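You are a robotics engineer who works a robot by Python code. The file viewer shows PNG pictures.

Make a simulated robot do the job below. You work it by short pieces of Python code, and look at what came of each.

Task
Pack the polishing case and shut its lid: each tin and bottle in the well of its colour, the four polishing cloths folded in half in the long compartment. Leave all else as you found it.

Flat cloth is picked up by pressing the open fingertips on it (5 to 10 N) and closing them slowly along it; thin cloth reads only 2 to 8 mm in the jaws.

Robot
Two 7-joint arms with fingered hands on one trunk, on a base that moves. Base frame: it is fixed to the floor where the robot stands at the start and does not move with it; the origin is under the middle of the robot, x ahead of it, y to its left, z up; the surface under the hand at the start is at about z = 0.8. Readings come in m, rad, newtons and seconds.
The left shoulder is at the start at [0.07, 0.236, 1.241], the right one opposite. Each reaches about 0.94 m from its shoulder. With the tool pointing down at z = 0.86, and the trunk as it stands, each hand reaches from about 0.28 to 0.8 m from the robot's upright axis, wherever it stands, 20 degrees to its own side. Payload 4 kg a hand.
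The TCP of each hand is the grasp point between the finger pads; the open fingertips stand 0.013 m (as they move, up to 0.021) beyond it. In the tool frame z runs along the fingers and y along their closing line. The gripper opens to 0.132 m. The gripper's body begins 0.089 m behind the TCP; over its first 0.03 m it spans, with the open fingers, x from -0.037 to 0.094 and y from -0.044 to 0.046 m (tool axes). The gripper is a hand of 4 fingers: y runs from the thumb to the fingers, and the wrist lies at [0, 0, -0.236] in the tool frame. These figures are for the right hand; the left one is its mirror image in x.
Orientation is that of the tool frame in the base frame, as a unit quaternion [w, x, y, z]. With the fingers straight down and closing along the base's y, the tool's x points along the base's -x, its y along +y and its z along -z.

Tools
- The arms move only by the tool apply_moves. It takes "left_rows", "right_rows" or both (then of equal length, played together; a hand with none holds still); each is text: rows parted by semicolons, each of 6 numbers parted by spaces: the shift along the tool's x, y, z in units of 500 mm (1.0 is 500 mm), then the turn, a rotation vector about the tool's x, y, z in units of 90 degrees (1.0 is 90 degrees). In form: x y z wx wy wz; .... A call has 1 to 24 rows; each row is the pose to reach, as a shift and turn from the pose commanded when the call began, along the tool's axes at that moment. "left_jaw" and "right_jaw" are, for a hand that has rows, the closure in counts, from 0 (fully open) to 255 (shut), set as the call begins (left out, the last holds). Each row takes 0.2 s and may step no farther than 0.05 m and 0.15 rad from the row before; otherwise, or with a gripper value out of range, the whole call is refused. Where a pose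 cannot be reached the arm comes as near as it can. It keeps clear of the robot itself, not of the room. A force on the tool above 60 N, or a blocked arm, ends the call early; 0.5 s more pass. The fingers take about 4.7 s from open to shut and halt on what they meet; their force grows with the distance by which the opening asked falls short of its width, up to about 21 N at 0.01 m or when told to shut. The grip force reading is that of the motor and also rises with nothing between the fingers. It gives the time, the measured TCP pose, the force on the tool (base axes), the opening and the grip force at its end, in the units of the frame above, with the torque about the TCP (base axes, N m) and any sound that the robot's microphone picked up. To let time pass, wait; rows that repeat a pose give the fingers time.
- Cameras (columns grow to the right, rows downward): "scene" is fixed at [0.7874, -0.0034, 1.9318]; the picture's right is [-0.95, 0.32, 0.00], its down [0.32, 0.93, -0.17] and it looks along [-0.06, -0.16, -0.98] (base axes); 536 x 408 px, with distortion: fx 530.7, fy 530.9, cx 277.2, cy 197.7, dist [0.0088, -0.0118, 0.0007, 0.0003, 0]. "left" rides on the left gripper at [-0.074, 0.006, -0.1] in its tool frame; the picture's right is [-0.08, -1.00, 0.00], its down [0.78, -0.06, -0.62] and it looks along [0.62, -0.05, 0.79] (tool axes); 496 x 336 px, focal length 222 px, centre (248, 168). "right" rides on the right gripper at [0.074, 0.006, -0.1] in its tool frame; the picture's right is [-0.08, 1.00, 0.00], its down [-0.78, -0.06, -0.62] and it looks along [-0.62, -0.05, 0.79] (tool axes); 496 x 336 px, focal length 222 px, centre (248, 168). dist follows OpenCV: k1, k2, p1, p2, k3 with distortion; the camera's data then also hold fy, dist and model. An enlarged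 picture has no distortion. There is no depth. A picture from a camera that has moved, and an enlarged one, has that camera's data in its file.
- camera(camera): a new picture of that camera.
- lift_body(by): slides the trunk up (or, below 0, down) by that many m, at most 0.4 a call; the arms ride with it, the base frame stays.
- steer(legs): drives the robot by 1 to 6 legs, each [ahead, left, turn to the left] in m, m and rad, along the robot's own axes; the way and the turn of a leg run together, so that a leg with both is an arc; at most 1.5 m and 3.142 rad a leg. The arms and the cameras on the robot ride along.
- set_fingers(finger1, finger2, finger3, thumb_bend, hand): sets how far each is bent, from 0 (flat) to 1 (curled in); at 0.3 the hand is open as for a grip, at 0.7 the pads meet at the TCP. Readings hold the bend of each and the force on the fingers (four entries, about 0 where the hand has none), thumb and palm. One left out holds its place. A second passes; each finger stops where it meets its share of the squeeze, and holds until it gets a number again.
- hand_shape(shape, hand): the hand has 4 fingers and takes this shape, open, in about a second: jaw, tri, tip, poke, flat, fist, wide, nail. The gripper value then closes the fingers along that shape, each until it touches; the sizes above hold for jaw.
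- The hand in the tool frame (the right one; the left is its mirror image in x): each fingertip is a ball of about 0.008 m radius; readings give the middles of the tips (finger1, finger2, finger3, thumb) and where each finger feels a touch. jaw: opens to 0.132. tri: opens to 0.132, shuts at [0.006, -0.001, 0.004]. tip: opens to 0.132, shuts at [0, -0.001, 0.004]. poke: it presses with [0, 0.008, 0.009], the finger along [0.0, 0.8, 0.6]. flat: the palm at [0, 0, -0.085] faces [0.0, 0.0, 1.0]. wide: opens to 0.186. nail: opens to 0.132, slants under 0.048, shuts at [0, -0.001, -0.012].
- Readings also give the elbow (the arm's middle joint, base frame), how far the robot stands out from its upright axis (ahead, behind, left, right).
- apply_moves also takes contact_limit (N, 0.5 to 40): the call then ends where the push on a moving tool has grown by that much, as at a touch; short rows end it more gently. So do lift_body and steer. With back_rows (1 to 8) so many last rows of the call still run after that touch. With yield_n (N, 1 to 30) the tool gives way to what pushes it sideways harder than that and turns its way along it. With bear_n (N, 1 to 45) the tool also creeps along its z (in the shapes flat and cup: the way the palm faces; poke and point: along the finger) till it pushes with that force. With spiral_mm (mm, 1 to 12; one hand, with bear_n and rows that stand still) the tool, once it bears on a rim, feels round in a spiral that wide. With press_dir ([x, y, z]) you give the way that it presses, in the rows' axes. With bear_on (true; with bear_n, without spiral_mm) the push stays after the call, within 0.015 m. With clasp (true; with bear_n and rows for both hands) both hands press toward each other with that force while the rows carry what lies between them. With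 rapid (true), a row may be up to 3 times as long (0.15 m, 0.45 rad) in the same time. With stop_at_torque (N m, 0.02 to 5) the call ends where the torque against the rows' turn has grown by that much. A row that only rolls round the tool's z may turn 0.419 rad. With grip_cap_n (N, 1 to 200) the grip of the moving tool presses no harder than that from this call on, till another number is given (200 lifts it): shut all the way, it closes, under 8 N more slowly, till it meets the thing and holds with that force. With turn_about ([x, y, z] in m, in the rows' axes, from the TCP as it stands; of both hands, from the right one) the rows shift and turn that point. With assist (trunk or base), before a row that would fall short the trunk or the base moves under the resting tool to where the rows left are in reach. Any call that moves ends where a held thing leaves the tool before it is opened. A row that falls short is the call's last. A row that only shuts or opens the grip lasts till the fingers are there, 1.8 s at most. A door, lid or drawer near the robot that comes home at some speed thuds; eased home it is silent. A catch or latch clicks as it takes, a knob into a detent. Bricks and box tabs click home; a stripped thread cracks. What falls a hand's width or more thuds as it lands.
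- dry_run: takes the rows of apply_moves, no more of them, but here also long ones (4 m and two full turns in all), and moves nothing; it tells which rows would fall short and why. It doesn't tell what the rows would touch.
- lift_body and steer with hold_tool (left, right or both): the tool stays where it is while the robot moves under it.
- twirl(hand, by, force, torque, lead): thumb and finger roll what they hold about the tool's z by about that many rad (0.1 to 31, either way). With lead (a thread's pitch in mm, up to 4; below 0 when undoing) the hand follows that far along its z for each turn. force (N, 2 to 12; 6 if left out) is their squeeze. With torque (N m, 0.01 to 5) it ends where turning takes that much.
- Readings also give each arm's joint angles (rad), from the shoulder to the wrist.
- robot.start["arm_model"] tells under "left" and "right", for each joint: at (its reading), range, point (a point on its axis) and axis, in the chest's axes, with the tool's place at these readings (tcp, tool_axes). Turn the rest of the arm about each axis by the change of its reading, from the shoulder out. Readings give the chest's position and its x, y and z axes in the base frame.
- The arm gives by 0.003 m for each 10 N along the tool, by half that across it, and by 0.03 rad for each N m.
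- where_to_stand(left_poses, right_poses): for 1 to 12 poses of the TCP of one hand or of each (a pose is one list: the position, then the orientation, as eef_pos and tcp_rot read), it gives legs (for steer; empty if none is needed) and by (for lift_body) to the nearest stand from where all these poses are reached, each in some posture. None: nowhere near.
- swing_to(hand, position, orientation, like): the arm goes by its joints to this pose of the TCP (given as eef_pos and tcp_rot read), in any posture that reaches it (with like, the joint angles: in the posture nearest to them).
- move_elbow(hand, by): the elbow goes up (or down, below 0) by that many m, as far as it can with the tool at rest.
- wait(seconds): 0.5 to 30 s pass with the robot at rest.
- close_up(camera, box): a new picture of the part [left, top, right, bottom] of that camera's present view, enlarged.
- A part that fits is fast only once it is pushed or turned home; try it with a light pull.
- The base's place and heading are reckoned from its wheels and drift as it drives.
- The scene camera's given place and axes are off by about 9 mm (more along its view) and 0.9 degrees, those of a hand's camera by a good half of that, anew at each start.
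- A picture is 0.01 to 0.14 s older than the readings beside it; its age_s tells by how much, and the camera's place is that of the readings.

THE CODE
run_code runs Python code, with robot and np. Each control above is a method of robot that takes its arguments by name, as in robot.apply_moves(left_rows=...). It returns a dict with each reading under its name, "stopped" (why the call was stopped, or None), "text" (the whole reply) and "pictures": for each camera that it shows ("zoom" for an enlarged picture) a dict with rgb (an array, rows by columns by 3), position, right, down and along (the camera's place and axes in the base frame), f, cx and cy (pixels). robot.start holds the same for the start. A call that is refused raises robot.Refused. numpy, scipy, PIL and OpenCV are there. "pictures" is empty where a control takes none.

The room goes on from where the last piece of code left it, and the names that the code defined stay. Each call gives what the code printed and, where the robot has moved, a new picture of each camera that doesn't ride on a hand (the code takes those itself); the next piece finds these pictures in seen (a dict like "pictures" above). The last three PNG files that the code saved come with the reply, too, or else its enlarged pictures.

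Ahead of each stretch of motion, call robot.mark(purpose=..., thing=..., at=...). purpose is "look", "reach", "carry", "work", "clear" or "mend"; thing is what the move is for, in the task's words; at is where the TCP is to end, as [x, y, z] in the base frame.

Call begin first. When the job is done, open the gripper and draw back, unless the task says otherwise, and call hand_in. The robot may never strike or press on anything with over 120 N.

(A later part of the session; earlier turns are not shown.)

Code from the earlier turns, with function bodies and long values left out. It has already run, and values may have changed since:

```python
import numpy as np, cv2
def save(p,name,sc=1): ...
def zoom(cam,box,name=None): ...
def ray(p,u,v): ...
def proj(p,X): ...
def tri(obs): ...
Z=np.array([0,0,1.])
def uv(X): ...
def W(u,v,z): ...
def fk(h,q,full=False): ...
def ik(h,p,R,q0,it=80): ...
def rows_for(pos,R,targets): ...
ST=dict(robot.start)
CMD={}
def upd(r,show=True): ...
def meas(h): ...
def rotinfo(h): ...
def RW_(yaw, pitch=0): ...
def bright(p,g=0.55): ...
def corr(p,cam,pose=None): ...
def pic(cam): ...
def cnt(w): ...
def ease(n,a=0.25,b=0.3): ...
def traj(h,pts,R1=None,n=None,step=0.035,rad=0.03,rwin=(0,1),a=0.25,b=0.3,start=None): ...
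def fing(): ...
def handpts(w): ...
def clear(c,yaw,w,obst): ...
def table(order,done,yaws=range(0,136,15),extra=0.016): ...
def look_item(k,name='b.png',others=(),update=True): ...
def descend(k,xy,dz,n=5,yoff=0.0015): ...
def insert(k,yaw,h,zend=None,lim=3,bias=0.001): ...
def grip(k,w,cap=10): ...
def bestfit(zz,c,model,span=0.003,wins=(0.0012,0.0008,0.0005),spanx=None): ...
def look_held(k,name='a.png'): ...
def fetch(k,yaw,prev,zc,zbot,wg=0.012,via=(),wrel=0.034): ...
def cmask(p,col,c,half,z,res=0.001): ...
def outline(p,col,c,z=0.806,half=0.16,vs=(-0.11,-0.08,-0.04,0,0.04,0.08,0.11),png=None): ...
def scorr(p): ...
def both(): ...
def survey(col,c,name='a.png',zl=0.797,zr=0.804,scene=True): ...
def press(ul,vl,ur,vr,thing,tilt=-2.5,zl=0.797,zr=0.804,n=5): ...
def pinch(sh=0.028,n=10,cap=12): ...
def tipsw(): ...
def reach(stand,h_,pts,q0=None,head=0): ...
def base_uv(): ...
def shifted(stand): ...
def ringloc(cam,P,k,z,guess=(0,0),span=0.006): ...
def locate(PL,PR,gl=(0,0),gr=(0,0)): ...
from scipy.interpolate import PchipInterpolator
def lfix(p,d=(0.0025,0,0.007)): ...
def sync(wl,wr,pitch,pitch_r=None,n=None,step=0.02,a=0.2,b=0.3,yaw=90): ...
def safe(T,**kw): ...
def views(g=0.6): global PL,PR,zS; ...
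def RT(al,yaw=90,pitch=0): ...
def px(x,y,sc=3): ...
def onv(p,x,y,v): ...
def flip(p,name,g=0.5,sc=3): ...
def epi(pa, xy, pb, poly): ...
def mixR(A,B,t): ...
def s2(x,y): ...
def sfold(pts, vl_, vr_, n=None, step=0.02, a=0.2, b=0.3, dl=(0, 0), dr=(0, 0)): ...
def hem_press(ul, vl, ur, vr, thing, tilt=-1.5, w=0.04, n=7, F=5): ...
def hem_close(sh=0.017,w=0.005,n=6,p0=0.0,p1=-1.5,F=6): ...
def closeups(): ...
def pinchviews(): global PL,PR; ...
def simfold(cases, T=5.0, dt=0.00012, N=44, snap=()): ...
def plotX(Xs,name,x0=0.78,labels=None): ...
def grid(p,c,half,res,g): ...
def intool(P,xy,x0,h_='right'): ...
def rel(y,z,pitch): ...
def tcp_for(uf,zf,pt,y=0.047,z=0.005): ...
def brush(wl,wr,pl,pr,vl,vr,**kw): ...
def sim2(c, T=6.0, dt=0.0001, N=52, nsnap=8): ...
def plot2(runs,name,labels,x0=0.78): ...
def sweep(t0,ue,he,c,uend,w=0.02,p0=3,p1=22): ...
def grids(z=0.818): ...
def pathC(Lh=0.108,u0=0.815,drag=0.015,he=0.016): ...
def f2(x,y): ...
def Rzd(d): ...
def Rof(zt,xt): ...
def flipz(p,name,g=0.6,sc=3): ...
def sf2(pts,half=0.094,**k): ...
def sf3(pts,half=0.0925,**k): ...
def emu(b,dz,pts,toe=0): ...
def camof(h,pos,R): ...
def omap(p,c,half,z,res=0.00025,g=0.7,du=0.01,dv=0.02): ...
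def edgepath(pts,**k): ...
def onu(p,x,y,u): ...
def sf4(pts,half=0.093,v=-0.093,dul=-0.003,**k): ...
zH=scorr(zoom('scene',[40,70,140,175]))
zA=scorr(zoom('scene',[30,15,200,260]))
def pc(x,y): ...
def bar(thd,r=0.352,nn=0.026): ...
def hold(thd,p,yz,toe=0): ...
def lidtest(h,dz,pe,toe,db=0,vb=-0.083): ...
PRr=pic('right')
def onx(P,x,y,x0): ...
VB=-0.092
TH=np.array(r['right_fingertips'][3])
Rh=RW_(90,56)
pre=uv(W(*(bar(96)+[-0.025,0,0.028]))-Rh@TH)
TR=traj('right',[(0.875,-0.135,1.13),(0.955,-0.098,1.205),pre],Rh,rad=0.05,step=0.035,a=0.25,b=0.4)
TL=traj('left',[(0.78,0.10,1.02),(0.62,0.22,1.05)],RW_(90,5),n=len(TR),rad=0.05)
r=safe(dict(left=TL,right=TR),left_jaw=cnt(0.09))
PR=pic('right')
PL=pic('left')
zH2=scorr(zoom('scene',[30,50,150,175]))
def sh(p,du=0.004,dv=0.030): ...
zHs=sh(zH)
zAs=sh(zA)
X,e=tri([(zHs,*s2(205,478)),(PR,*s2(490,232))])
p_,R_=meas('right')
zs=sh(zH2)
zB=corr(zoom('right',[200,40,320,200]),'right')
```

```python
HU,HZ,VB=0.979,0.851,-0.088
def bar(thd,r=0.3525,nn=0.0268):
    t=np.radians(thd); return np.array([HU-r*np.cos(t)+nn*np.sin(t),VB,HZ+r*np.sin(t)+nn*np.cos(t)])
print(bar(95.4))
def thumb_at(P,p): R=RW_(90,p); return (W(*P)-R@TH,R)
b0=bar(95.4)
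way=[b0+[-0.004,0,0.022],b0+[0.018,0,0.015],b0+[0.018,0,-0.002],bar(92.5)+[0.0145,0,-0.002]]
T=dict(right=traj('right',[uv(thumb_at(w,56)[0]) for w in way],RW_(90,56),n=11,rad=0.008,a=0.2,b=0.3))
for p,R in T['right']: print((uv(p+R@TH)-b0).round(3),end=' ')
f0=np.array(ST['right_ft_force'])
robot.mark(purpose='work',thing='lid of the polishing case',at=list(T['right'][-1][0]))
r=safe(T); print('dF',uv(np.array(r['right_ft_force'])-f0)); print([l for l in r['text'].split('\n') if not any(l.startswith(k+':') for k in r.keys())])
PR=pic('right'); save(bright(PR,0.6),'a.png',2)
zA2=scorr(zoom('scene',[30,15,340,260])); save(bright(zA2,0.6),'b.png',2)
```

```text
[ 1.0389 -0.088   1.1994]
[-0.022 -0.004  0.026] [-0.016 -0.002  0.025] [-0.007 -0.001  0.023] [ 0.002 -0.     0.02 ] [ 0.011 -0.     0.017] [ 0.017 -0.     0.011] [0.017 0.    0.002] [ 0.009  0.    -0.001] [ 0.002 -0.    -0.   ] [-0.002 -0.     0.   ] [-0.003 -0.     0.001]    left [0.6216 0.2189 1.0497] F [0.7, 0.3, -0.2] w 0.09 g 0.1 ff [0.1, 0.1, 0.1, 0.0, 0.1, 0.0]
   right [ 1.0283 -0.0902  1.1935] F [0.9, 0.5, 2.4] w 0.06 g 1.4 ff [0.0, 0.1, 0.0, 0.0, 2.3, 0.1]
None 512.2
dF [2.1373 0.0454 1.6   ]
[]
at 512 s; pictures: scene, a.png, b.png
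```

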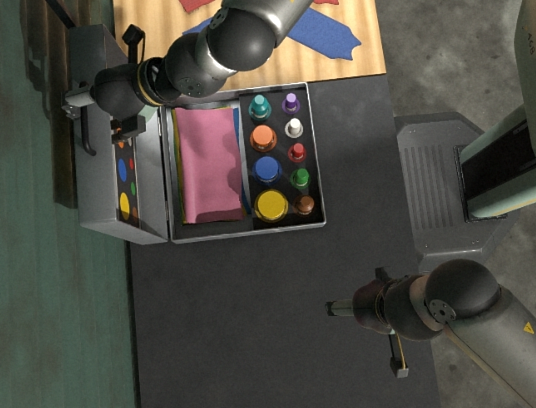

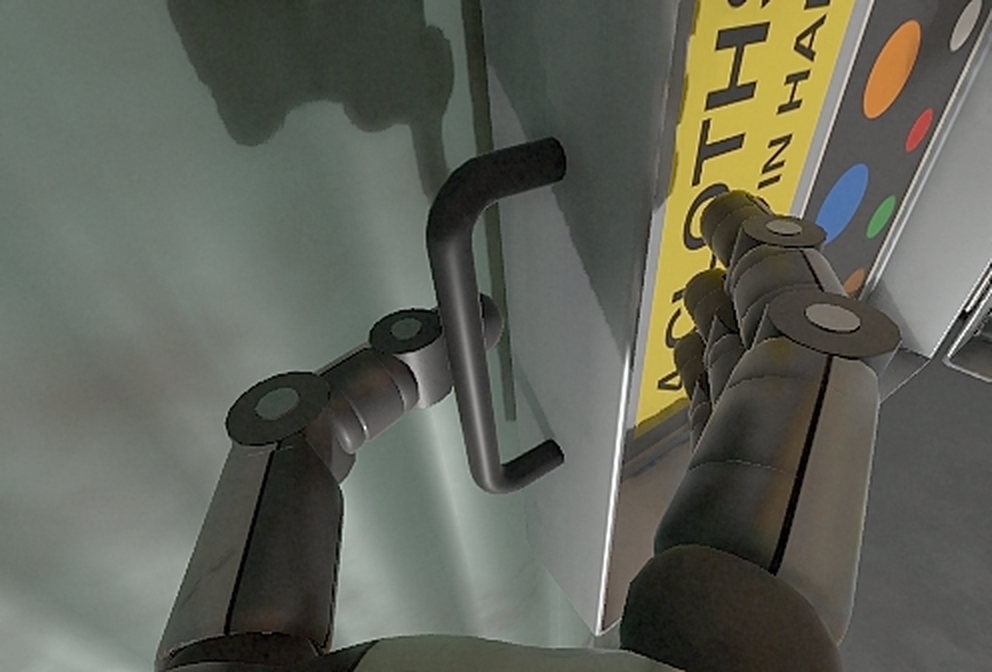

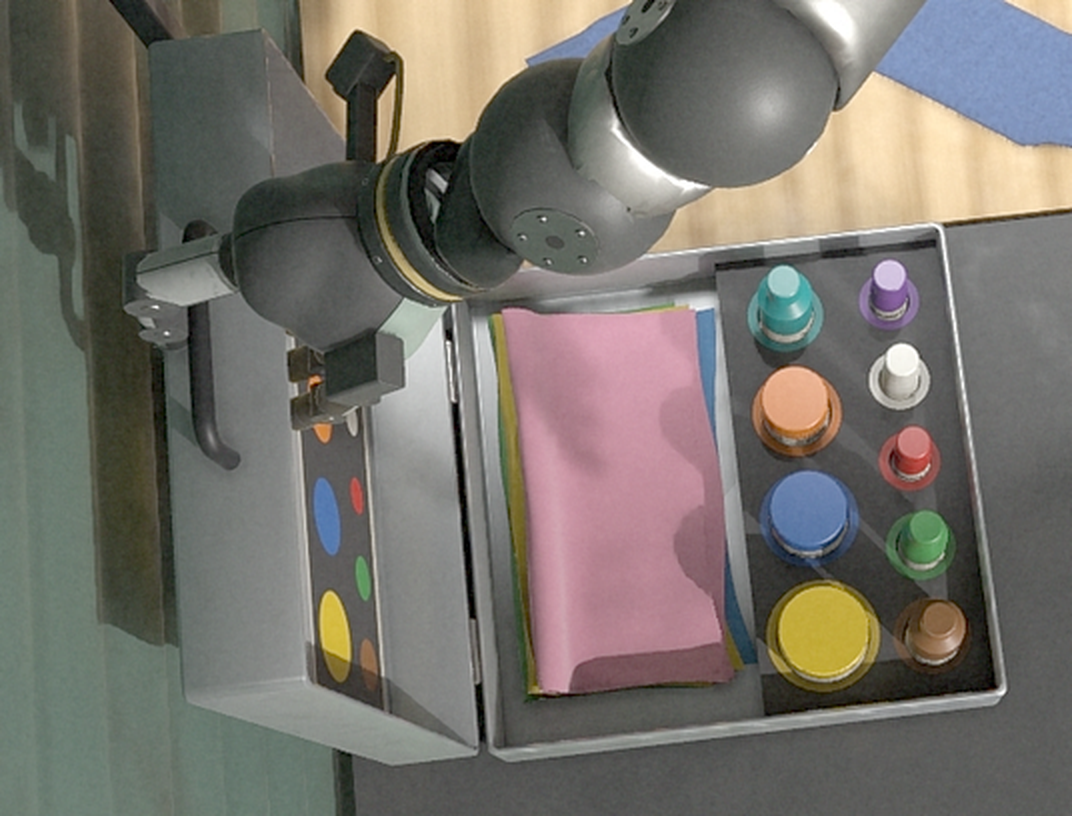

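```python
print(ST['right_bend'],ST['right_fingertips'],ST.get('right_touch'))
def barpose(P,R1,L1):
    # the two bends of the handle, 0.097 m apart along the hinge
    (o,d1),(o,d2)=ray(P,*s2(*R1)),ray(P,*s2(*L1)); ax=W(-0.02,1,0)*0.097
    t=np.linalg.lstsq(np.array([-d1,d2]).T,ax,rcond=None)[0]; c=o+(t[0]*d1+t[1]*d2)/2
    p_,R_=meas('right'); return uv(c),(R_.T@(c-p_)).round(4)
print(barpose(PR,(460,194),(494,482)))
zB=corr(zoom('right',[170,60,330,260]),'right'); save(bright(zB,0.55),'a.png',2)
```

```text
[0.33, 0.33, 0.33, 0.74] [[0.0232, 0.0687, 0.0062], [-0.0003, 0.0687, 0.006], [-0.0224, 0.0695, 0.0061], [-0.0008, -0.0019, -0.0013]] [None, None, None, [0.0, -0.0043, -0.0156]]
(array([ 1.0129, -0.0849,  1.2005]), array([-0.0052,  0.0029, -0.0167]))
at 512 s; pictures: a.png
```

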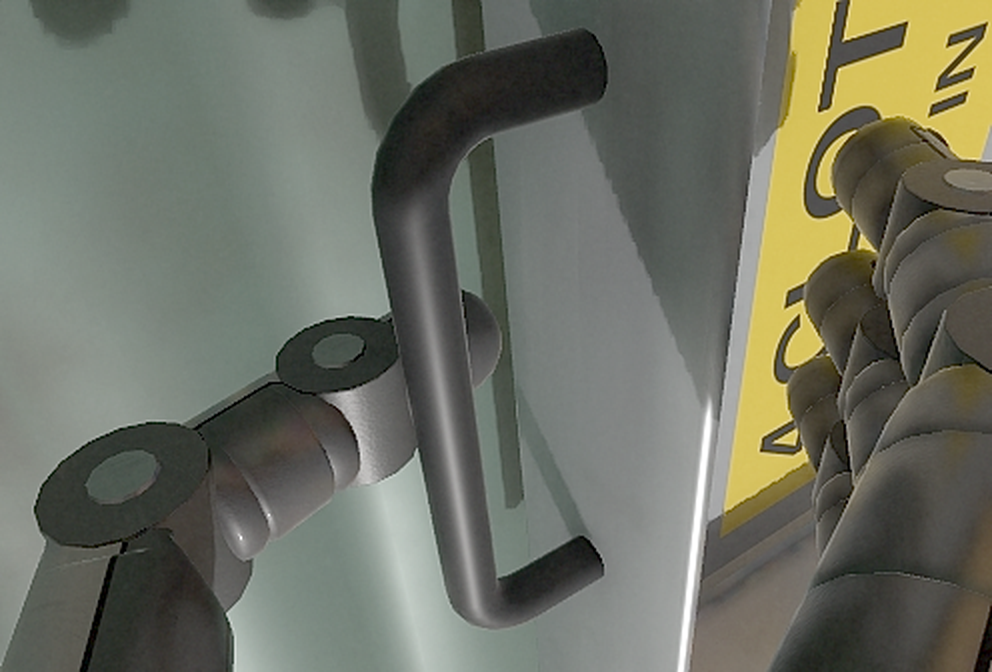

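```python
TH=np.array([0,-0.002,-0.0013]); print(bar(91))
n=10; e=ease(n,0.25,0.3)
T=dict(right=[thumb_at(bar(91+(82.5-91)*t)+np.array([0.0155-0.0025*t,0,-0.0065+0.0065*t]),56+(22-56)*t) for t in e])
print(uv(T['right'][0][0]-CMD['right'][0]))
for (p,R),t in zip(T['right'],e):
    th_=91-8.5*t; rim=bar(th_,0.3235,0.0); f=uv(p+R@np.array([0,0.0687,0.006])); print(round(float(np.linalg.norm((f-rim)[[0,2]])),3),end=' ')
robot.mark(purpose='work',thing='lid of the polishing case',at=list(T['right'][-1][0]))
r=safe(T); print('dF',uv(np.array(r['right_ft_force'])-f0),r['right_bend'],r['right_fingertips'][3],r.get('right_touch'),r['chest position'])
PR=pic('right'); save(bright(PR,0.6),'a.png',2)
```

```text
[ 1.0119 -0.088   1.203 ]
[-0.0007  0.0003  0.0013]
0.041 0.037 0.033 0.028 0.025 0.023 0.023 0.025 0.026 0.027    left [0.6215 0.219  1.0497] F [0.6, 0.4, -0.1] w 0.09 g 0.0 ff [0.0, 0.1, 0.0, 0.0, 0.0, 0.0]
   right [ 0.9725 -0.0897  1.2018] F [0.4, 0.5, -0.4] w 0.0647 g 1.4 ff [0.0, 0.0, 0.0, 0.0, 1.9, 0.0]
None 517.4
dF [ 1.6482 -0.0586 -1.2   ] [0.33, 0.33, 0.33, 0.71] [0.0001, -0.0069, 0.0005] [None, None, None, [0.0002, -0.0002, -0.0023]] [0.177, -0.1411, 1.2343]
at 517 s; pictures: scene, a.png
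```

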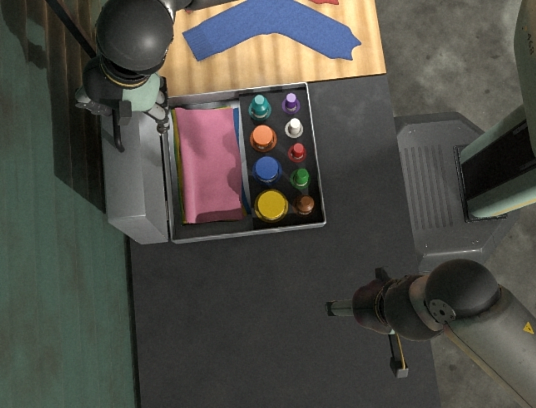

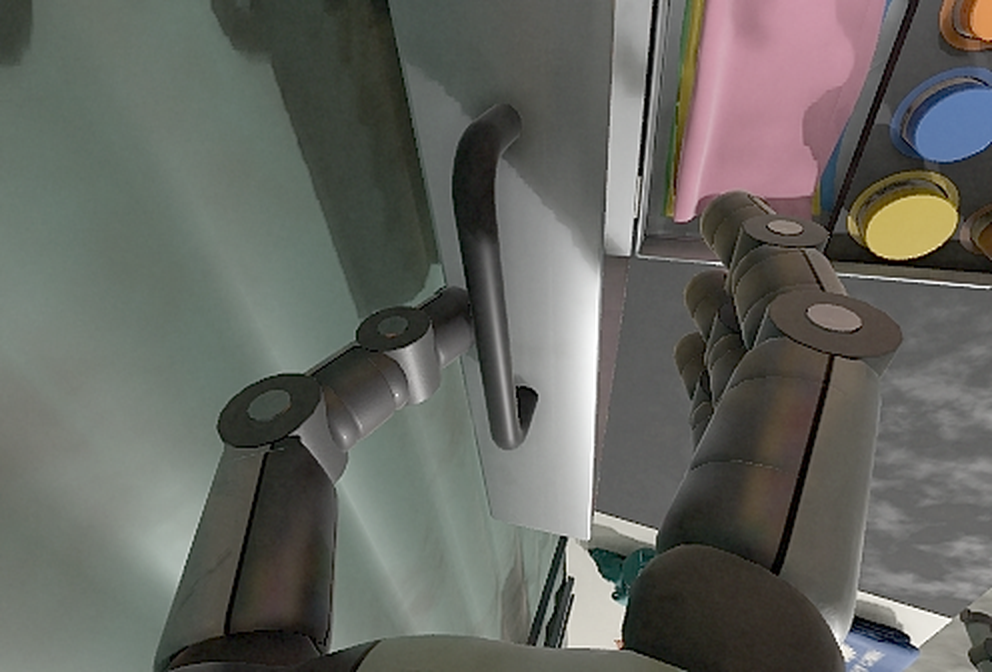

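```python
r=upd(robot.set_fingers(finger1=0.62,finger2=0.62,finger3=0.62,hand='right'),False); both()
print('dF',uv(np.array(r['right_ft_force'])-f0),r['right_bend'],r['right_fingertips'],r.get('right_touch'))
PR=pic('right'); zB=corr(zoom('right',[170,40,330,260]),'right'); save(bright(zB,0.55),'a.png',2)
```

```text
left [0.621  0.2189 1.0499] F [0.5, 0.4, 0.0] w 0.09 g 0.1 ff [0.0, 0.0, 0.1, 0.1, 0.1, 0.0]
   right [ 0.9708 -0.0895  1.2022] F [-3.2, 1.8, 0.6] w 0.0345 g 7.3 ff [2.7, 3.1, 3.4, 0.1, 6.2, 0.0]
dF [-2.1434  0.4645 -0.2   ] [0.56, 0.55, 0.55, 0.69] [[0.0226, 0.03, 0.0088], [-0.0002, 0.0308, 0.009], [-0.0235, 0.0301, 0.0091], [0.0001, -0.0141, 0.0046]] [[0.0177, 0.0308, 0.0182], [-0.0041, 0.0305, 0.0173], [-0.026, 0.0327, 0.0168], [0.0002, -0.0074, 0.0015]]
at 519 s; pictures: scene, a.png
```

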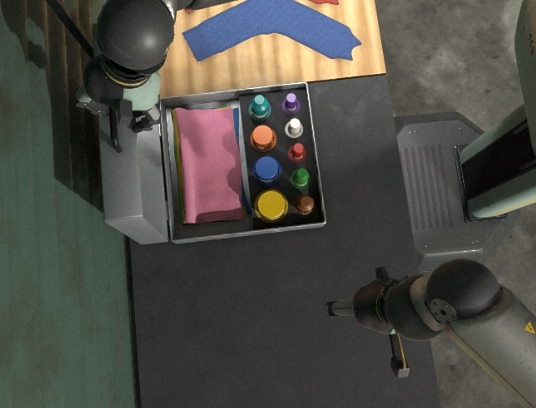

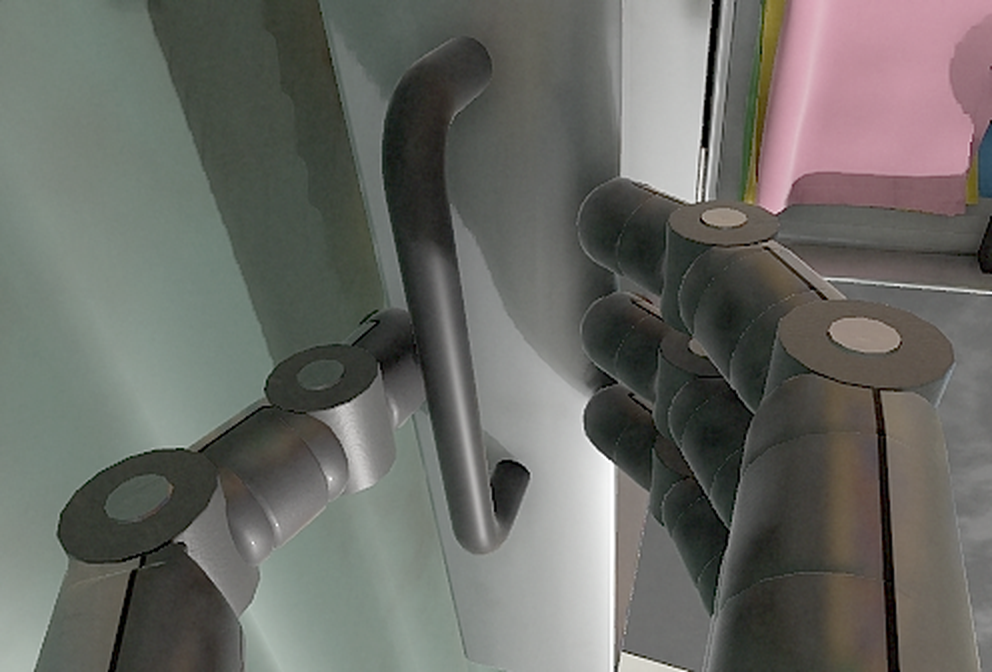

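```python
def holdR(thd,p,y,z,toe=0,**k):
    R=Rzd(toe)@RW_(90,p); return (W(*bar(thd,**k))-R@np.array([0,y,z]),R)
f=PchipInterpolator([0,0.33,0.66,1],np.array([[84.7,22,-0.0029,-0.0006,0],[75,19,0.001,-0.002,0],[65,21,0.004,-0.006,1],[55,25,0.005,-0.008,2.5]]))
T=dict(right=[holdR(*f(t)) for t in ease(13,0.3,0.3)])
print(uv(holdR(*f(0))[0]-meas('right')[0]))
robot.mark(purpose='work',thing='lid of the polishing case',at=list(T['right'][-1][0]))
r=safe(T); print('dF',uv(np.array(r['right_ft_force'])-f0),r['right_bend'],r['right_fingertips'],r.get('right_touch'),r['chest position'])
PR=pic('right'); zB=corr(zoom('right',[170,40,330,260]),'right'); save(bright(zB,0.55),'a.png',2)
```

```text
[-0.0002  0.0015  0.0006]
Traceback (most recent call last):
  File "code261", line 7, in <module>
    r=safe(T); print('dF',uv(np.array(r['right_ft_force'])-f0),r['right_bend'],r['right_fingertips'],r.get('right_touch'),r['chest position'])
  File "code78", line 12, in safe
    assert d['text'].startswith('every row'),d['text'][:400]
           ~~~~~~~~~~~~~~~~~~~~^^^^^^^^^^^^^
AssertionError: right hand would fall short: row 6, 7, 8, 9, 10, 11, 12, 13 (row 6: joint 4, 5 at its end (1 is at the shoulder); short by 0.015 m and 0.0 rad; another posture of the arm reaches the last pose; with assist the robot looks for a place from which the rows are in reach)
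right fingertips at the last pose, as now bent (base frame): [[0.745, -0.274, 1.129], [0.747, -0.251, 1.128], [0.751, -0.228, 1.128]
at 519 s; pictures: scene
```

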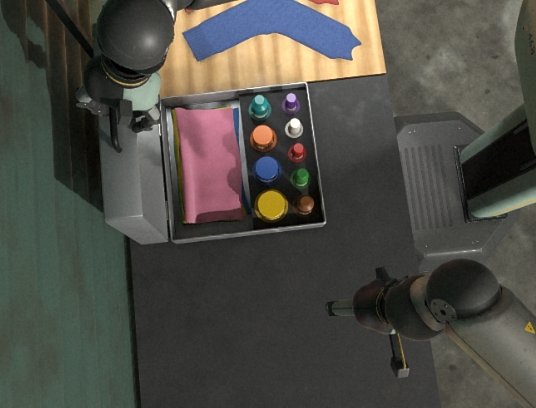

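```python
print(ST['right_joint angles'],uv(ST['right_elbow']))
def arc(keys,n,a=0.3,b=0.3):
    K=np.array(keys,float); s_=(K[0,0]-K[:,0])/(K[0,0]-K[-1,0]); f=PchipInterpolator(s_,K)
    return [holdR(*f(t)) for t in ease(n,a,b)]
def test(P_):
    t=robot.dry_run(right_rows=rows_for(*CMD['right'],P_))['text']
    return 'OK' if t.startswith('every') else t.split('\n')[0][:200]
for p1,p2,p3,toe in((22,22,25,2.5),(22,24,28,2.5),(23,26,30,2.5),(24,28,32,2.5),(22,24,28,8),(22,24,28,-5)):
    keys=[[84.7,22,-0.0029,-0.0006,0],[75,p1,0.001,-0.002,toe/3],[65,p2,0.004,-0.006,toe*2/3],[55,p3,0.005,-0.008,toe]]
    print(p1,p2,p3,toe,test(arc(keys,13)),'| full:',test(arc(keys+[[25,39,0.006,-0.010,8],[0,45,0.006,-0.011,10]],24,0.1,0.1)))
```

```text
[1.745, -0.284, -0.014, 0.244, -0.833, -1.632, -2.028] [ 0.5899 -0.2407  1.323 ]
22 22 25 2.5 right hand would fall short: row 5, 6, 7, 8, 9, 10, 11, 12, 13 (row 5: joint 5, 6 at its end (1 is at the shoulder); short by 0.008 m and 0.0 rad; another posture of the arm reaches the last pose; wit | full: right hand would fall short: row 4, 5, 6, 7, 8, 9, 10, 11, 12, 13, 14, 15, 16, 17, 18, 19, 20, 21, 22, 23, 24 (row 4: joint 5, 6 at its end (1 is at the shoulder); short by 0.015 m and 0.0 rad; anothe
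22 24 28 2.5 right hand would fall short: row 5, 6, 7, 8, 9, 10, 11, 12, 13 (row 5: joint 5, 6 at its end (1 is at the shoulder); short by 0.008 m and 0.0 rad; another posture of the arm reaches the last pose; wit | full: right hand would fall short: row 4, 5, 6, 7, 8, 9, 10, 11, 12, 13, 14, 15, 16, 17, 18, 19, 20, 21, 22, 23, 24 (row 4: joint 5, 6 at its end (1 is at the shoulder); short by 0.015 m and 0.0 rad; anothe
23 26 30 2.5 right hand would fall short: row 5, 6, 7, 8, 9, 10, 11, 12, 13 (row 5: joint 5, 6 at its end (1 is at the shoulder); short by 0.011 m and 0.0 rad; another posture of the arm reaches the last pose; wit | full: right hand would fall short: row 4, 5, 6, 7, 8, 9, 10, 11, 12, 13, 14, 15, 16, 17, 18, 19, 20, 21, 22, 23, 24 (row 4: joint 5, 6 at its end (1 is at the shoulder); short by 0.017 m and 0.017 rad; anot
24 28 32 2.5 right hand would fall short: row 5, 6, 7, 8, 9, 10, 11, 12, 13 (row 5: joint 5, 6 at its end (1 is at the shoulder); short by 0.013 m and 0.017 rad; another posture of the arm reaches the last pose; w | full: right hand would fall short: row 4, 5, 6, 7, 8, 9, 10, 11, 12, 13, 14, 15, 16, 17, 18, 19, 20, 21, 22, 23, 24 (row 4: joint 5, 6 at its end (1 is at the shoulder); short by 0.019 m and 0.017 rad; anot
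22 24 28 8 right hand would fall short: row 5, 6, 7, 8, 9, 10, 11, 12, 13 (row 5: joint 5, 6 at its end (1 is at the shoulder); short by 0.009 m and 0.0 rad; another posture of the arm reaches the last pose; wit | full: right hand would fall short: row 4, 5, 6, 7, 8, 9, 10, 11, 12, 13, 14, 15, 16, 17, 18, 19, 20, 21, 22, 23, 24 (row 4: joint 5, 6 at its end (1 is at the shoulder); short by 0.015 m and 0.017 rad; anot
22 24 28 -5 right hand would fall short: row 5, 6, 7, 8, 9, 10, 11, 12, 13 (row 5: joint 5, 6 at its end (1 is at the shoulder); short by 0.007 m and 0.0 rad; another posture of the arm reaches the last pose; wit | full: right hand would fall short: row 4, 5, 6, 7, 8, 9, 10, 11, 12, 13, 14, 15, 16, 17, 18, 19, 20, 21, 22, 23, 24 (row 4: joint 5, 6 at its end (1 is at the shoulder); short by 0.013 m and 0.0 rad; anothe
at 519 s; pictures: scene
```

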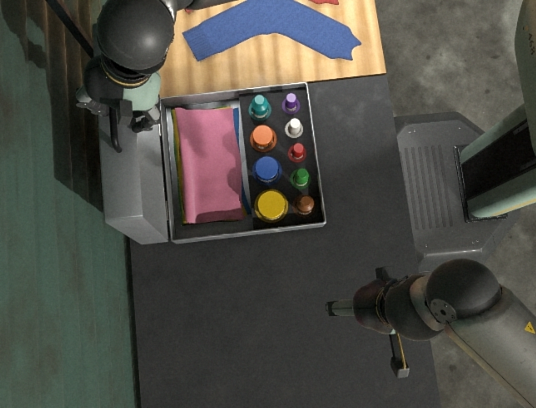

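```python
Cp=np.array(ST['chest position']); Ca=np.array(ST['chest axes']).T
q0=np.array(ST['right_joint angles']); t_,R__=fk('right',q0); print(uv(Cp+Ca@t_),uv(ST['right_eef_pos']))
def track(P_,dz=0,q=None,show=False):
    q=q0.copy() if q is None else q; worst=0; out=[]
    for p,R in P_:
        q,e1,e2=ik('right',Ca.T@(p-Cp-Z*dz),Ca.T@R,q,40); worst=max(worst,e1+0.1*e2); out.append((q.round(2),round(e1,4)))
    if show:
        for o in out: print(o)
    return round(worst,4)
for al in(17,10,0):
    keys=[[84.7,22,-0.0029,-0.0006,0],[75,15+al,0.001,-0.002,0],[55,35+al,0.005,-0.008,0],[25,60+al/2,0.006,-0.010,0],[0,75,0.006,-0.011,0]]
    P_=arc(keys,24,0.1,0.1); print(al,test(P_),track(P_,show=(al==10)))
for dz in(0.1,0.2):
    keys=[[84.7,22,-0.0029,-0.0006,0],[75,22,0.001,-0.002,0],[55,35,0.005,-0.008,0],[25,55,0.006,-0.010,0],[0,65,0.006,-0.011,0]]
    P_=[holdR(*keys[0])]+arc(keys,23,0.1,0.1); print(dz,test([(p-Z*dz,R) for p,R in P_]),track(P_,dz))
```

```text
[ 0.9665 -0.0885  1.2049] [ 0.9708 -0.0895  1.2022]
17 right hand would fall short: row 19, 20, 21, 22, 23, 24 (row 19: joint 6 at its end (1 is at the shoulder); short by 0.012 m and 0.017 rad; another posture of the arm reaches the last pose; with assis 0.5247
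(array([ 1.72, -0.29,  0.  ,  0.29, -0.84, -1.66, -2.02]), np.float64(0.0))
(array([ 1.74, -0.28,  0.02,  0.26, -1.09, -1.66, -1.78]), np.float64(0.0))
(array([ 1.81, -0.27, -0.09,  0.16, -1.43, -1.52, -1.42]), np.float64(0.0016))
(array([ 1.79, -0.27, -0.06,  0.22, -1.43, -1.57, -1.06]), np.float64(0.0305))
(array([ 1.78, -0.3 ,  0.01,  0.22, -1.43, -1.68, -0.63]), np.float64(0.0462))
(array([ 1.78, -0.34, -0.01,  0.23, -1.43, -1.74, -0.08]), np.float64(0.0657))
(array([ 1.77, -0.36,  0.13,  0.19, -1.43, -1.97,  0.65]), np.float64(0.07))
(array([ 2.3 , -0.29,  0.34,  0.07, -1.43, -1.9 ,  1.3 ]), np.float64(0.3299))
(array([ 2.72,  0.13,  0.57,  0.07, -1.43, -1.96,  2.96]), np.float64(0.6609))
(array([ 2.93,  0.89,  0.63,  0.07, -1.43, -1.97,  2.96]), np.float64(0.9028))
(array([ 2.93,  1.55,  0.94,  0.07, -1.43, -1.97,  2.96]), np.float64(0.9818))
(array([ 2.93,  2.53,  1.84,  0.07, -1.43, -1.97,  2.96]), np.float64(1.022))
(array([ 2.93,  2.53,  2.04,  0.07, -1.43, -1.97,  2.96]), np.float64(1.0235))
(array([ 2.93,  2.53,  2.11,  0.07, -1.43, -1.97,  2.96]), np.float64(1.014))
(array([ 2.93,  2.53,  2.14,  0.07, -1.43, -1.97,  2.96]), np.float64(1.0025))
(array([ 2.93,  2.53,  2.15,  0.07, -1.43, -1.97,  2.96]), np.float64(0.9912))
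(array([ 2.93,  2.53,  2.16,  0.07, -1.43, -1.97,  2.96]), np.float64(0.9808))
(array([ 2.93,  2.53,  2.17,  0.07, -1.43, -1.97,  2.96]), np.float64(0.9714))
(array([ 2.93,  2.53,  2.17,  0.07, -1.43, -1.97,  2.96]), np.float64(0.9632))
(array([ 2.93,  2.53,  2.18,  0.07, -1.43, -1.97,  2.96]), np.float64(0.9563))
(array([ 2.93,  2.53,  2.18,  0.07, -1.43, -1.97,  2.96]), np.float64(0.9508))
(array([ 2.93,  2.53,  2.18,  0.07, -1.43, -1.97,  2.96]), np.float64(0.9469))
(array([ 2.93,  2.53,  2.18,  0.07, -1.43, -1.97,  2.96]), np.float64(0.9451))
(array([ 2.93,  2.53,  2.18,  0.07, -1.43, -1.97,  2.96]), np.float64(0.9446))
10 right hand would fall short: row 4, 5, 6, 7, 8, 9, 10, 11, 12, 13, 14, 15, 16, 17, 18, 19, 20, 21, 22, 23, 24 (row 4: joint 5, 6 at its end (1 is at the shoulder); short by 0.021 m and 0.035 rad; anot 1.238
0 right hand would fall short: row 5, 6, 7, 8, 9, 10, 11, 12, 13, 14, 15, 16, 17, 18, 19, 20, 21, 22, 23, 24 (row 5: joint 4, 5 at its end (1 is at the shoulder); short by 0.013 m and 0.017 rad; another 1.2353
0.1 right hand would fall short: row 7 (row 7: joint 6 at its end (1 is at the shoulder); short by 0.012 m and 0.017 rad; another posture of the arm reaches the last pose; with assist the robot looks for  0.0187
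0.2 OK 0.0
at 519 s; pictures: scene
```

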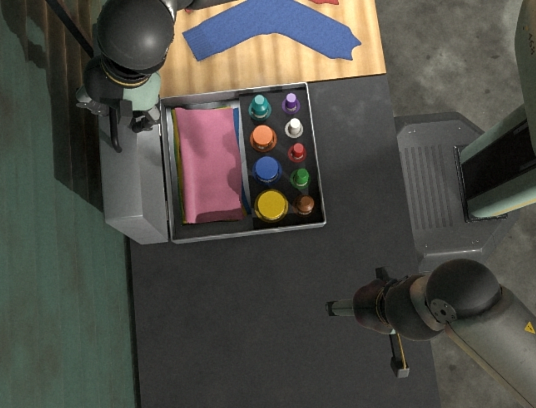

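```python
for al in(17,25):
  for pm,pe in((52,45),(55,55),(62,60),(70,70)):
    for toe in(0,10):
        keys=[[84.7,22,-0.0029,-0.0006,0],[75,15+al,-0.002,-0.001,0],[55,min(35+al,pm),0.002,-0.004,toe/3],[25,pm,0.006,-0.010,toe*0.8],[0,pe,0.006,-0.011,toe]]
        print(al,pm,pe,toe,test(arc(keys,24,0.1,0.1))[27:130])
for dz in(0.14,0.17,0.2,0.22):
  for pe in(55,65,75):
    keys=[[84.7,22,-0.0029,-0.0006,0],[75,20,0.001,-0.002,0],[55,33,0.005,-0.008,0],[25,33+(pe-33)*0.65,0.006,-0.010,0],[0,pe,0.006,-0.011,0]]
    P_=[holdR(*keys[0])]+arc(keys,23,0.1,0.1); print(dz,pe,test([(p-Z*dz,R) for p,R in P_])[:100],track(P_,dz))
```

```text
17 52 45 0 : row 11, 12, 13, 14, 15 (row 11: joint 6 at its end (1 is at the shoulder); short by 0.012 m and 0.0 r
17 52 45 10 
17 55 55 0 
17 55 55 10 
17 62 60 0 
17 62 60 10 
17 70 70 0 
17 70 70 10 
25 52 45 0 : row 11, 12, 13, 14, 15 (row 11: joint 6 at its end (1 is at the shoulder); short by 0.012 m and 0.0 r
25 52 45 10 
25 55 55 0 
25 55 55 10 
25 62 60 0 
25 62 60 10 
25 70 70 0 
25 70 70 10 
0.14 55 OK 0.0033
0.14 65 OK 0.0042
0.14 75 OK 0.0049
0.17 55 OK 0.0
0.17 65 OK 0.0
0.17 75 OK 0.0
0.2 55 OK 0.0
0.2 65 OK 0.0
0.2 75 OK 0.0
0.22 55 OK 0.0
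0.22 65 OK 0.0
0.22 75 OK 0.0
at 519 s; pictures: scene
```

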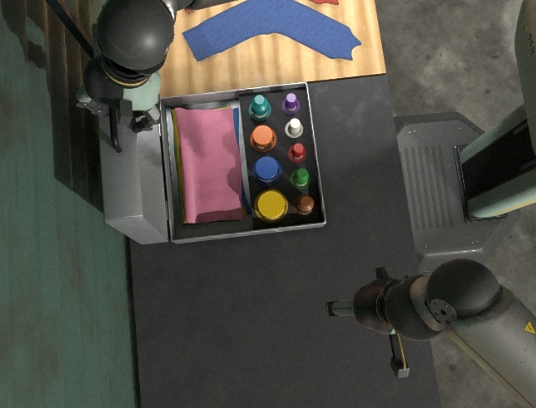

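```python
k1=[[84.7,22,-0.0029,-0.0006,0],[75,32,-0.0029,-0.0006,0],[58,49,-0.0025,-0.001,1],[40,60,0.001,-0.003,3]]
P1=arc(k1,15,0.25,0.25)
k2=[[40,60,0.001,-0.003,3],[22,66,0.004,-0.007,4],[0,70,0.005,-0.009,5]]
P2=arc(k2,9,0.1,0.1)
print(test(P1),test(P1+P2))
robot.mark(purpose='work',thing='lid of the polishing case',at=list(P2[-1][0]))
r=safe(dict(right=P1)); print('dF',uv(np.array(r['right_ft_force'])-f0),r['right_bend'],r['right_fingertips'],r.get('right_touch'),r['chest position'],r['right_joint angles'],uv(r['right_elbow']))
print([l for l in r['text'].split('\n') if not any(l.startswith(k+':') for k in r.keys())])
PR=pic('right'); zB=corr(zoom('right',[150,40,350,280]),'right'); save(bright(zB,0.55),'a.png',2)
PL=pic('left'); save(bright(PL,0.6),'b.png',2)
```

```text
OK OK
   left [0.6215 0.2189 1.0499] F [0.7, 0.5, 0.0] w 0.09 g 0.0 ff [0.1, 0.0, 0.0, 0.0, 0.0, 0.0]
   right [ 0.9623 -0.0898  1.202 ] F [-1.2, 0.7, 0.3] w 0.0164 g 0.1 ff [0.0, 0.1, 0.1, 0.0, 0.0, 0.0]
stopped in row 2 (right hand): the held thing left the tool; the commanded pose is now the measured one 520.1
dF [ 0.0416 -0.1956 -0.5   ] [0.63, 0.63, 0.62, 0.74] [[0.0235, 0.0187, 0.0057], [-0.0005, 0.0199, 0.0063], [-0.0229, 0.0204, 0.0054], [0.0005, -0.0007, -0.0007]] None [0.1769, -0.141, 1.2345] [1.497, -0.335, 0.023, 0.703, -0.651, -1.866, -2.22] [ 0.5968 -0.2247  1.2419]
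[]
at 520 s; pictures: scene, a.png, b.png
```

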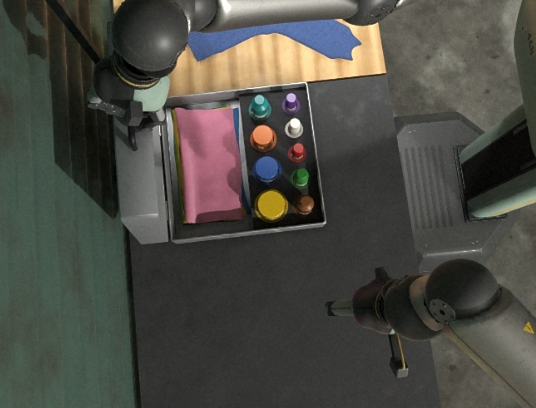

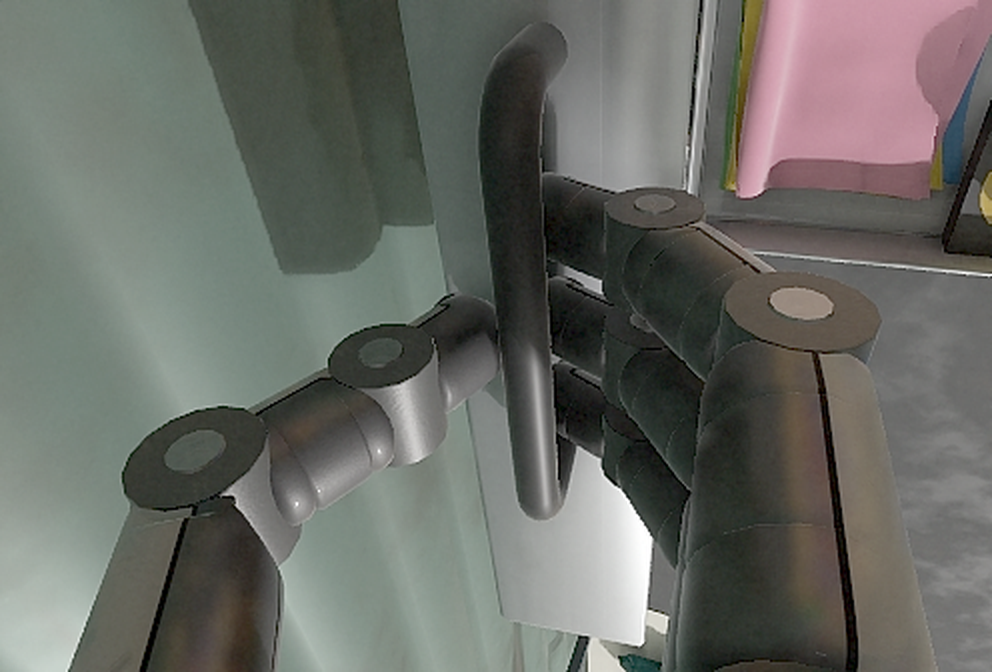

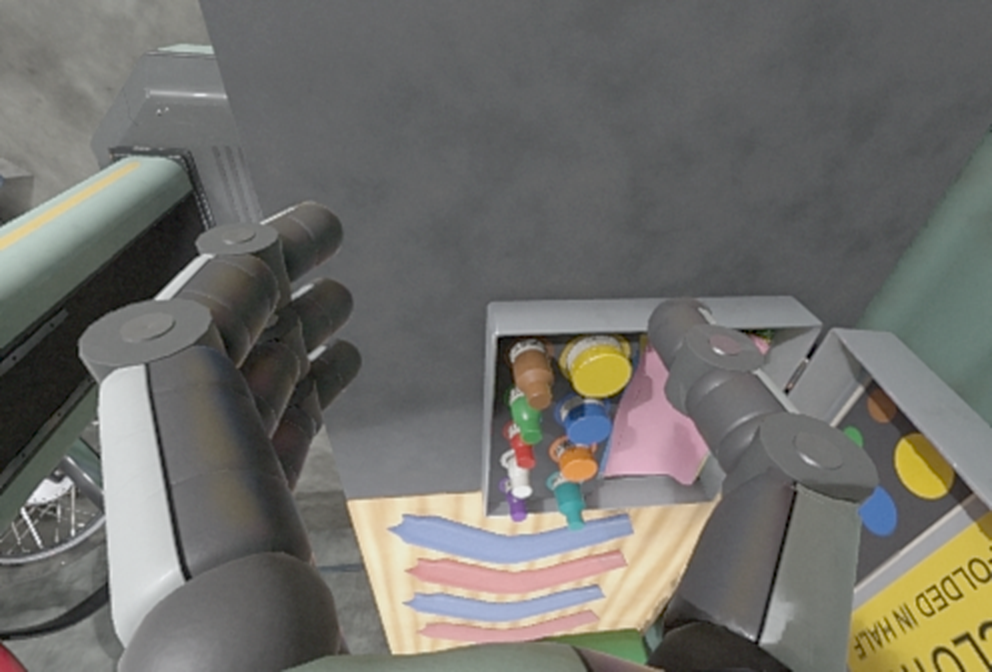

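```python
CMD['right']=meas('right'); print(rotinfo('right'))
c_,t_=barpose(zB,(520,80),(538,505)); print(c_,t_)
th_now=np.degrees(np.arctan2(c_[2]-HZ,HU-c_[0])-np.arctan2(0.0268,0.3525)); print(th_now,np.hypot(c_[2]-HZ,HU-c_[0]))
p_,R_=meas('right'); print(R_.T@(W(*bar(th_now))-p_))
q0=np.array(ST['right_joint angles'])
for al,pm,pe,toe in((15,62,70,5),(15,60,62,8),(12,62,70,5),(17,65,75,5),(15,62,70,12)):
    k1=[[th_now,23.3,0.011,-0.009,0],[72,18+al,0.011,-0.008,0],[56,34+al,0.011,-0.008,toe*0.2],[40,pm-3,0.011,-0.009,toe*0.5],[22,(pm+pe)/2,0.011,-0.009,toe*0.8],[0,pe,0.011,-0.010,toe]]
    print(al,pm,pe,toe,test(arc(k1,24,0.15,0.15)))
```

```text
[ 89.7 -23.5  -0.4]
[ 0.9457 -0.0922  1.2022] [ 0.0025  0.0151 -0.0067]
80.2402750771254 0.35272496078719945
[-0.0017  0.0149 -0.0075]
15 62 70 5 OK
15 60 62 8 OK
12 62 70 5 right hand would fall short: row 5, 6, 7, 8 (row 5: joint 6 at its end (1 is at the shoulder); short by 0.022 m and 0.052 rad; another posture of the arm reaches the last pose; with assist the robot l
17 65 75 5 OK
15 62 70 12 OK
at 520 s; pictures: scene
```

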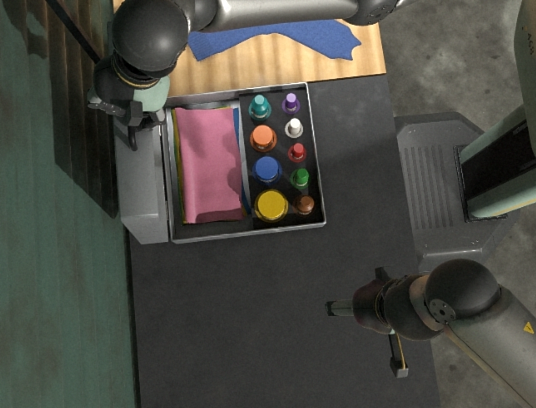

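```python
k1=[[th_now,23.5,0.0149,-0.0075,0],[72,35,0.011,-0.007,0],[56,51,0.011,-0.007,1],[35,63,0.011,-0.008,4]]
P1=arc(k1,15,0.25,0.25)
k2=[[35,63,0.011,-0.008,4],[18,68,0.011,-0.009,5],[0,72,0.011,-0.010,6]]
P2=arc(k2,9,0.1,0.1)
print(test(P1),test(P1+P2))
r=safe(dict(right=P1)); print('dF',uv(np.array(r['right_ft_force'])-f0),r['right_bend'],r['right_fingertips'],r.get('right_touch'),r['chest position'],r['right_joint angles'],uv(r['right_elbow']))
print([l for l in r['text'].split('\n') if not any(l.startswith(k+':') for k in r.keys())])
PR=pic('right'); zB=corr(zoom('right',[150,40,350,280]),'right'); save(bright(zB,0.55),'a.png',2)
PL=pic('left'); save(bright(PL,0.6),'b.png',2)
```

```text
OK OK
   left [0.6212 0.2188 1.0498] F [0.7, 0.3, -0.4] w 0.09 g 0.0 ff [0.1, 0.0, 0.1, 0.0, 0.1, 0.0]
   right [ 0.7182 -0.0873  1.0809] F [-1.3, 1.1, 0.9] w 0.0205 g 0.2 ff [0.0, 0.0, 0.0, 0.0, 0.1, 0.1]
None 525.0
dF [-0.1394  0.1748  0.1   ] [0.63, 0.63, 0.62, 0.7] [[0.0235, 0.0187, 0.0057], [-0.0005, 0.0199, 0.0063], [-0.0229, 0.0204, 0.0054], [0.0001, -0.0077, 0.003]] None [0.1751, -0.1415, 1.2347] [0.77, 0.271, -1.019, 2.325, -0.358, -1.888, -1.803] [ 0.5168 -0.4064  1.0011]
[]
at 525 s; pictures: scene, a.png, b.png
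```

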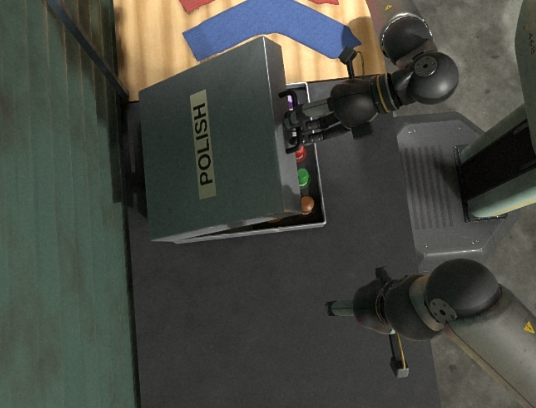

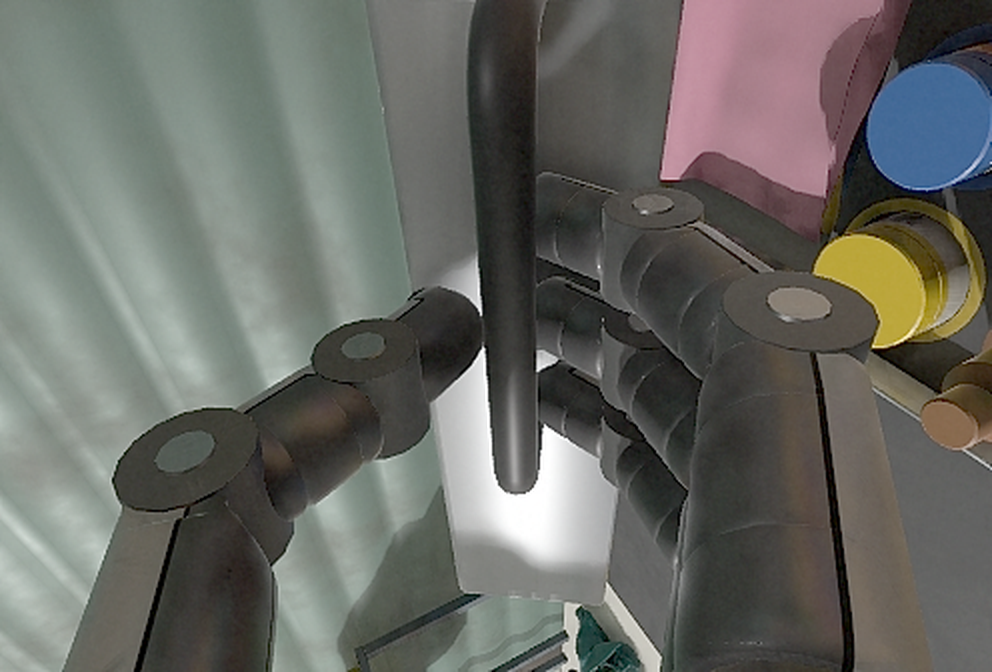

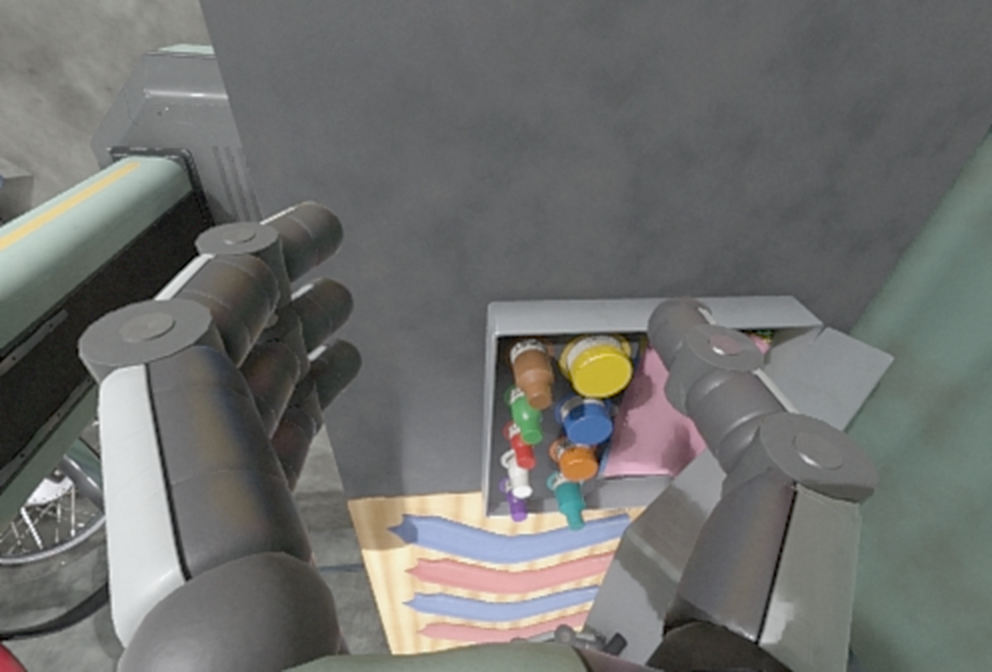

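```python
k2=[[35,63,0.011,-0.008,4],[18,68,0.008,-0.009,5],[-0.4,72,0.006,-0.009,5]]
P2=arc(k2,18,0.2,0.6); print(test(P2))
q0=np.array(ST['right_joint angles']); q=q0.copy()
for p,R in P2[::3]+P2[-1:]:
    q,e1,e2=ik('right',Ca.T@(p-Cp),Ca.T@R,q,40); print(uv(Cp+Ca@fk('right',q,True)[2][3]).round(2),end=' ')
f1=np.array(ST['right_ft_force'])
r=safe(dict(right=P2)); print('dF',uv(np.array(r['right_ft_force'])-f1),r['right_bend'],r['right_fingertips'],r.get('right_touch'),r['right_joint angles'],uv(r['right_elbow']))
print([l for l in r['text'].split('\n') if not any(l.startswith(k+':') for k in r.keys())],[(k,r[k]) for k in r if 'sound' in k or 'hear' in k or 'mic' in k])
PR=pic('right'); save(bright(PR,0.55),'a.png',2)
PL=pic('left'); zL=corr(zoom('left',[220,120,460,290]),'left'); save(bright(zL,0.6),'b.png',2)
```

```text
OK
[ 0.52 -0.41  1.01] [ 0.53 -0.43  1.02] [ 0.54 -0.44  1.05] [ 0.56 -0.42  1.06] [ 0.56 -0.4   1.06] [ 0.57 -0.39  1.07] [ 0.57 -0.39  1.07]    left [0.6211 0.2189 1.0499] F [0.5, 0.5, -0.5] w 0.09 g 0.0 ff [0.0, 0.0, 0.0, 0.1, 0.0, 0.1]
   right [ 0.6372 -0.0864  0.8775] F [-2.8, 1.3, 2.8] w 0.0217 g 1.3 ff [0.1, 0.1, 0.0, 0.0, 2.9, 0.0]
None 530.0
dF [-1.5088 -0.1162  1.9   ] [0.63, 0.63, 0.62, 0.7] [[0.0235, 0.0187, 0.0057], [-0.0005, 0.0199, 0.0063], [-0.0229, 0.0204, 0.0054], [-0.0001, -0.0106, 0.0032]] [None, None, None, [0.0042, -0.0099, 0.007]] [1.045, 0.248, -1.939, 2.115, -0.819, -2.011, -0.476] [ 0.5594 -0.3954  1.052 ]
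[] []
at 530 s; pictures: scene, a.png, b.png
```

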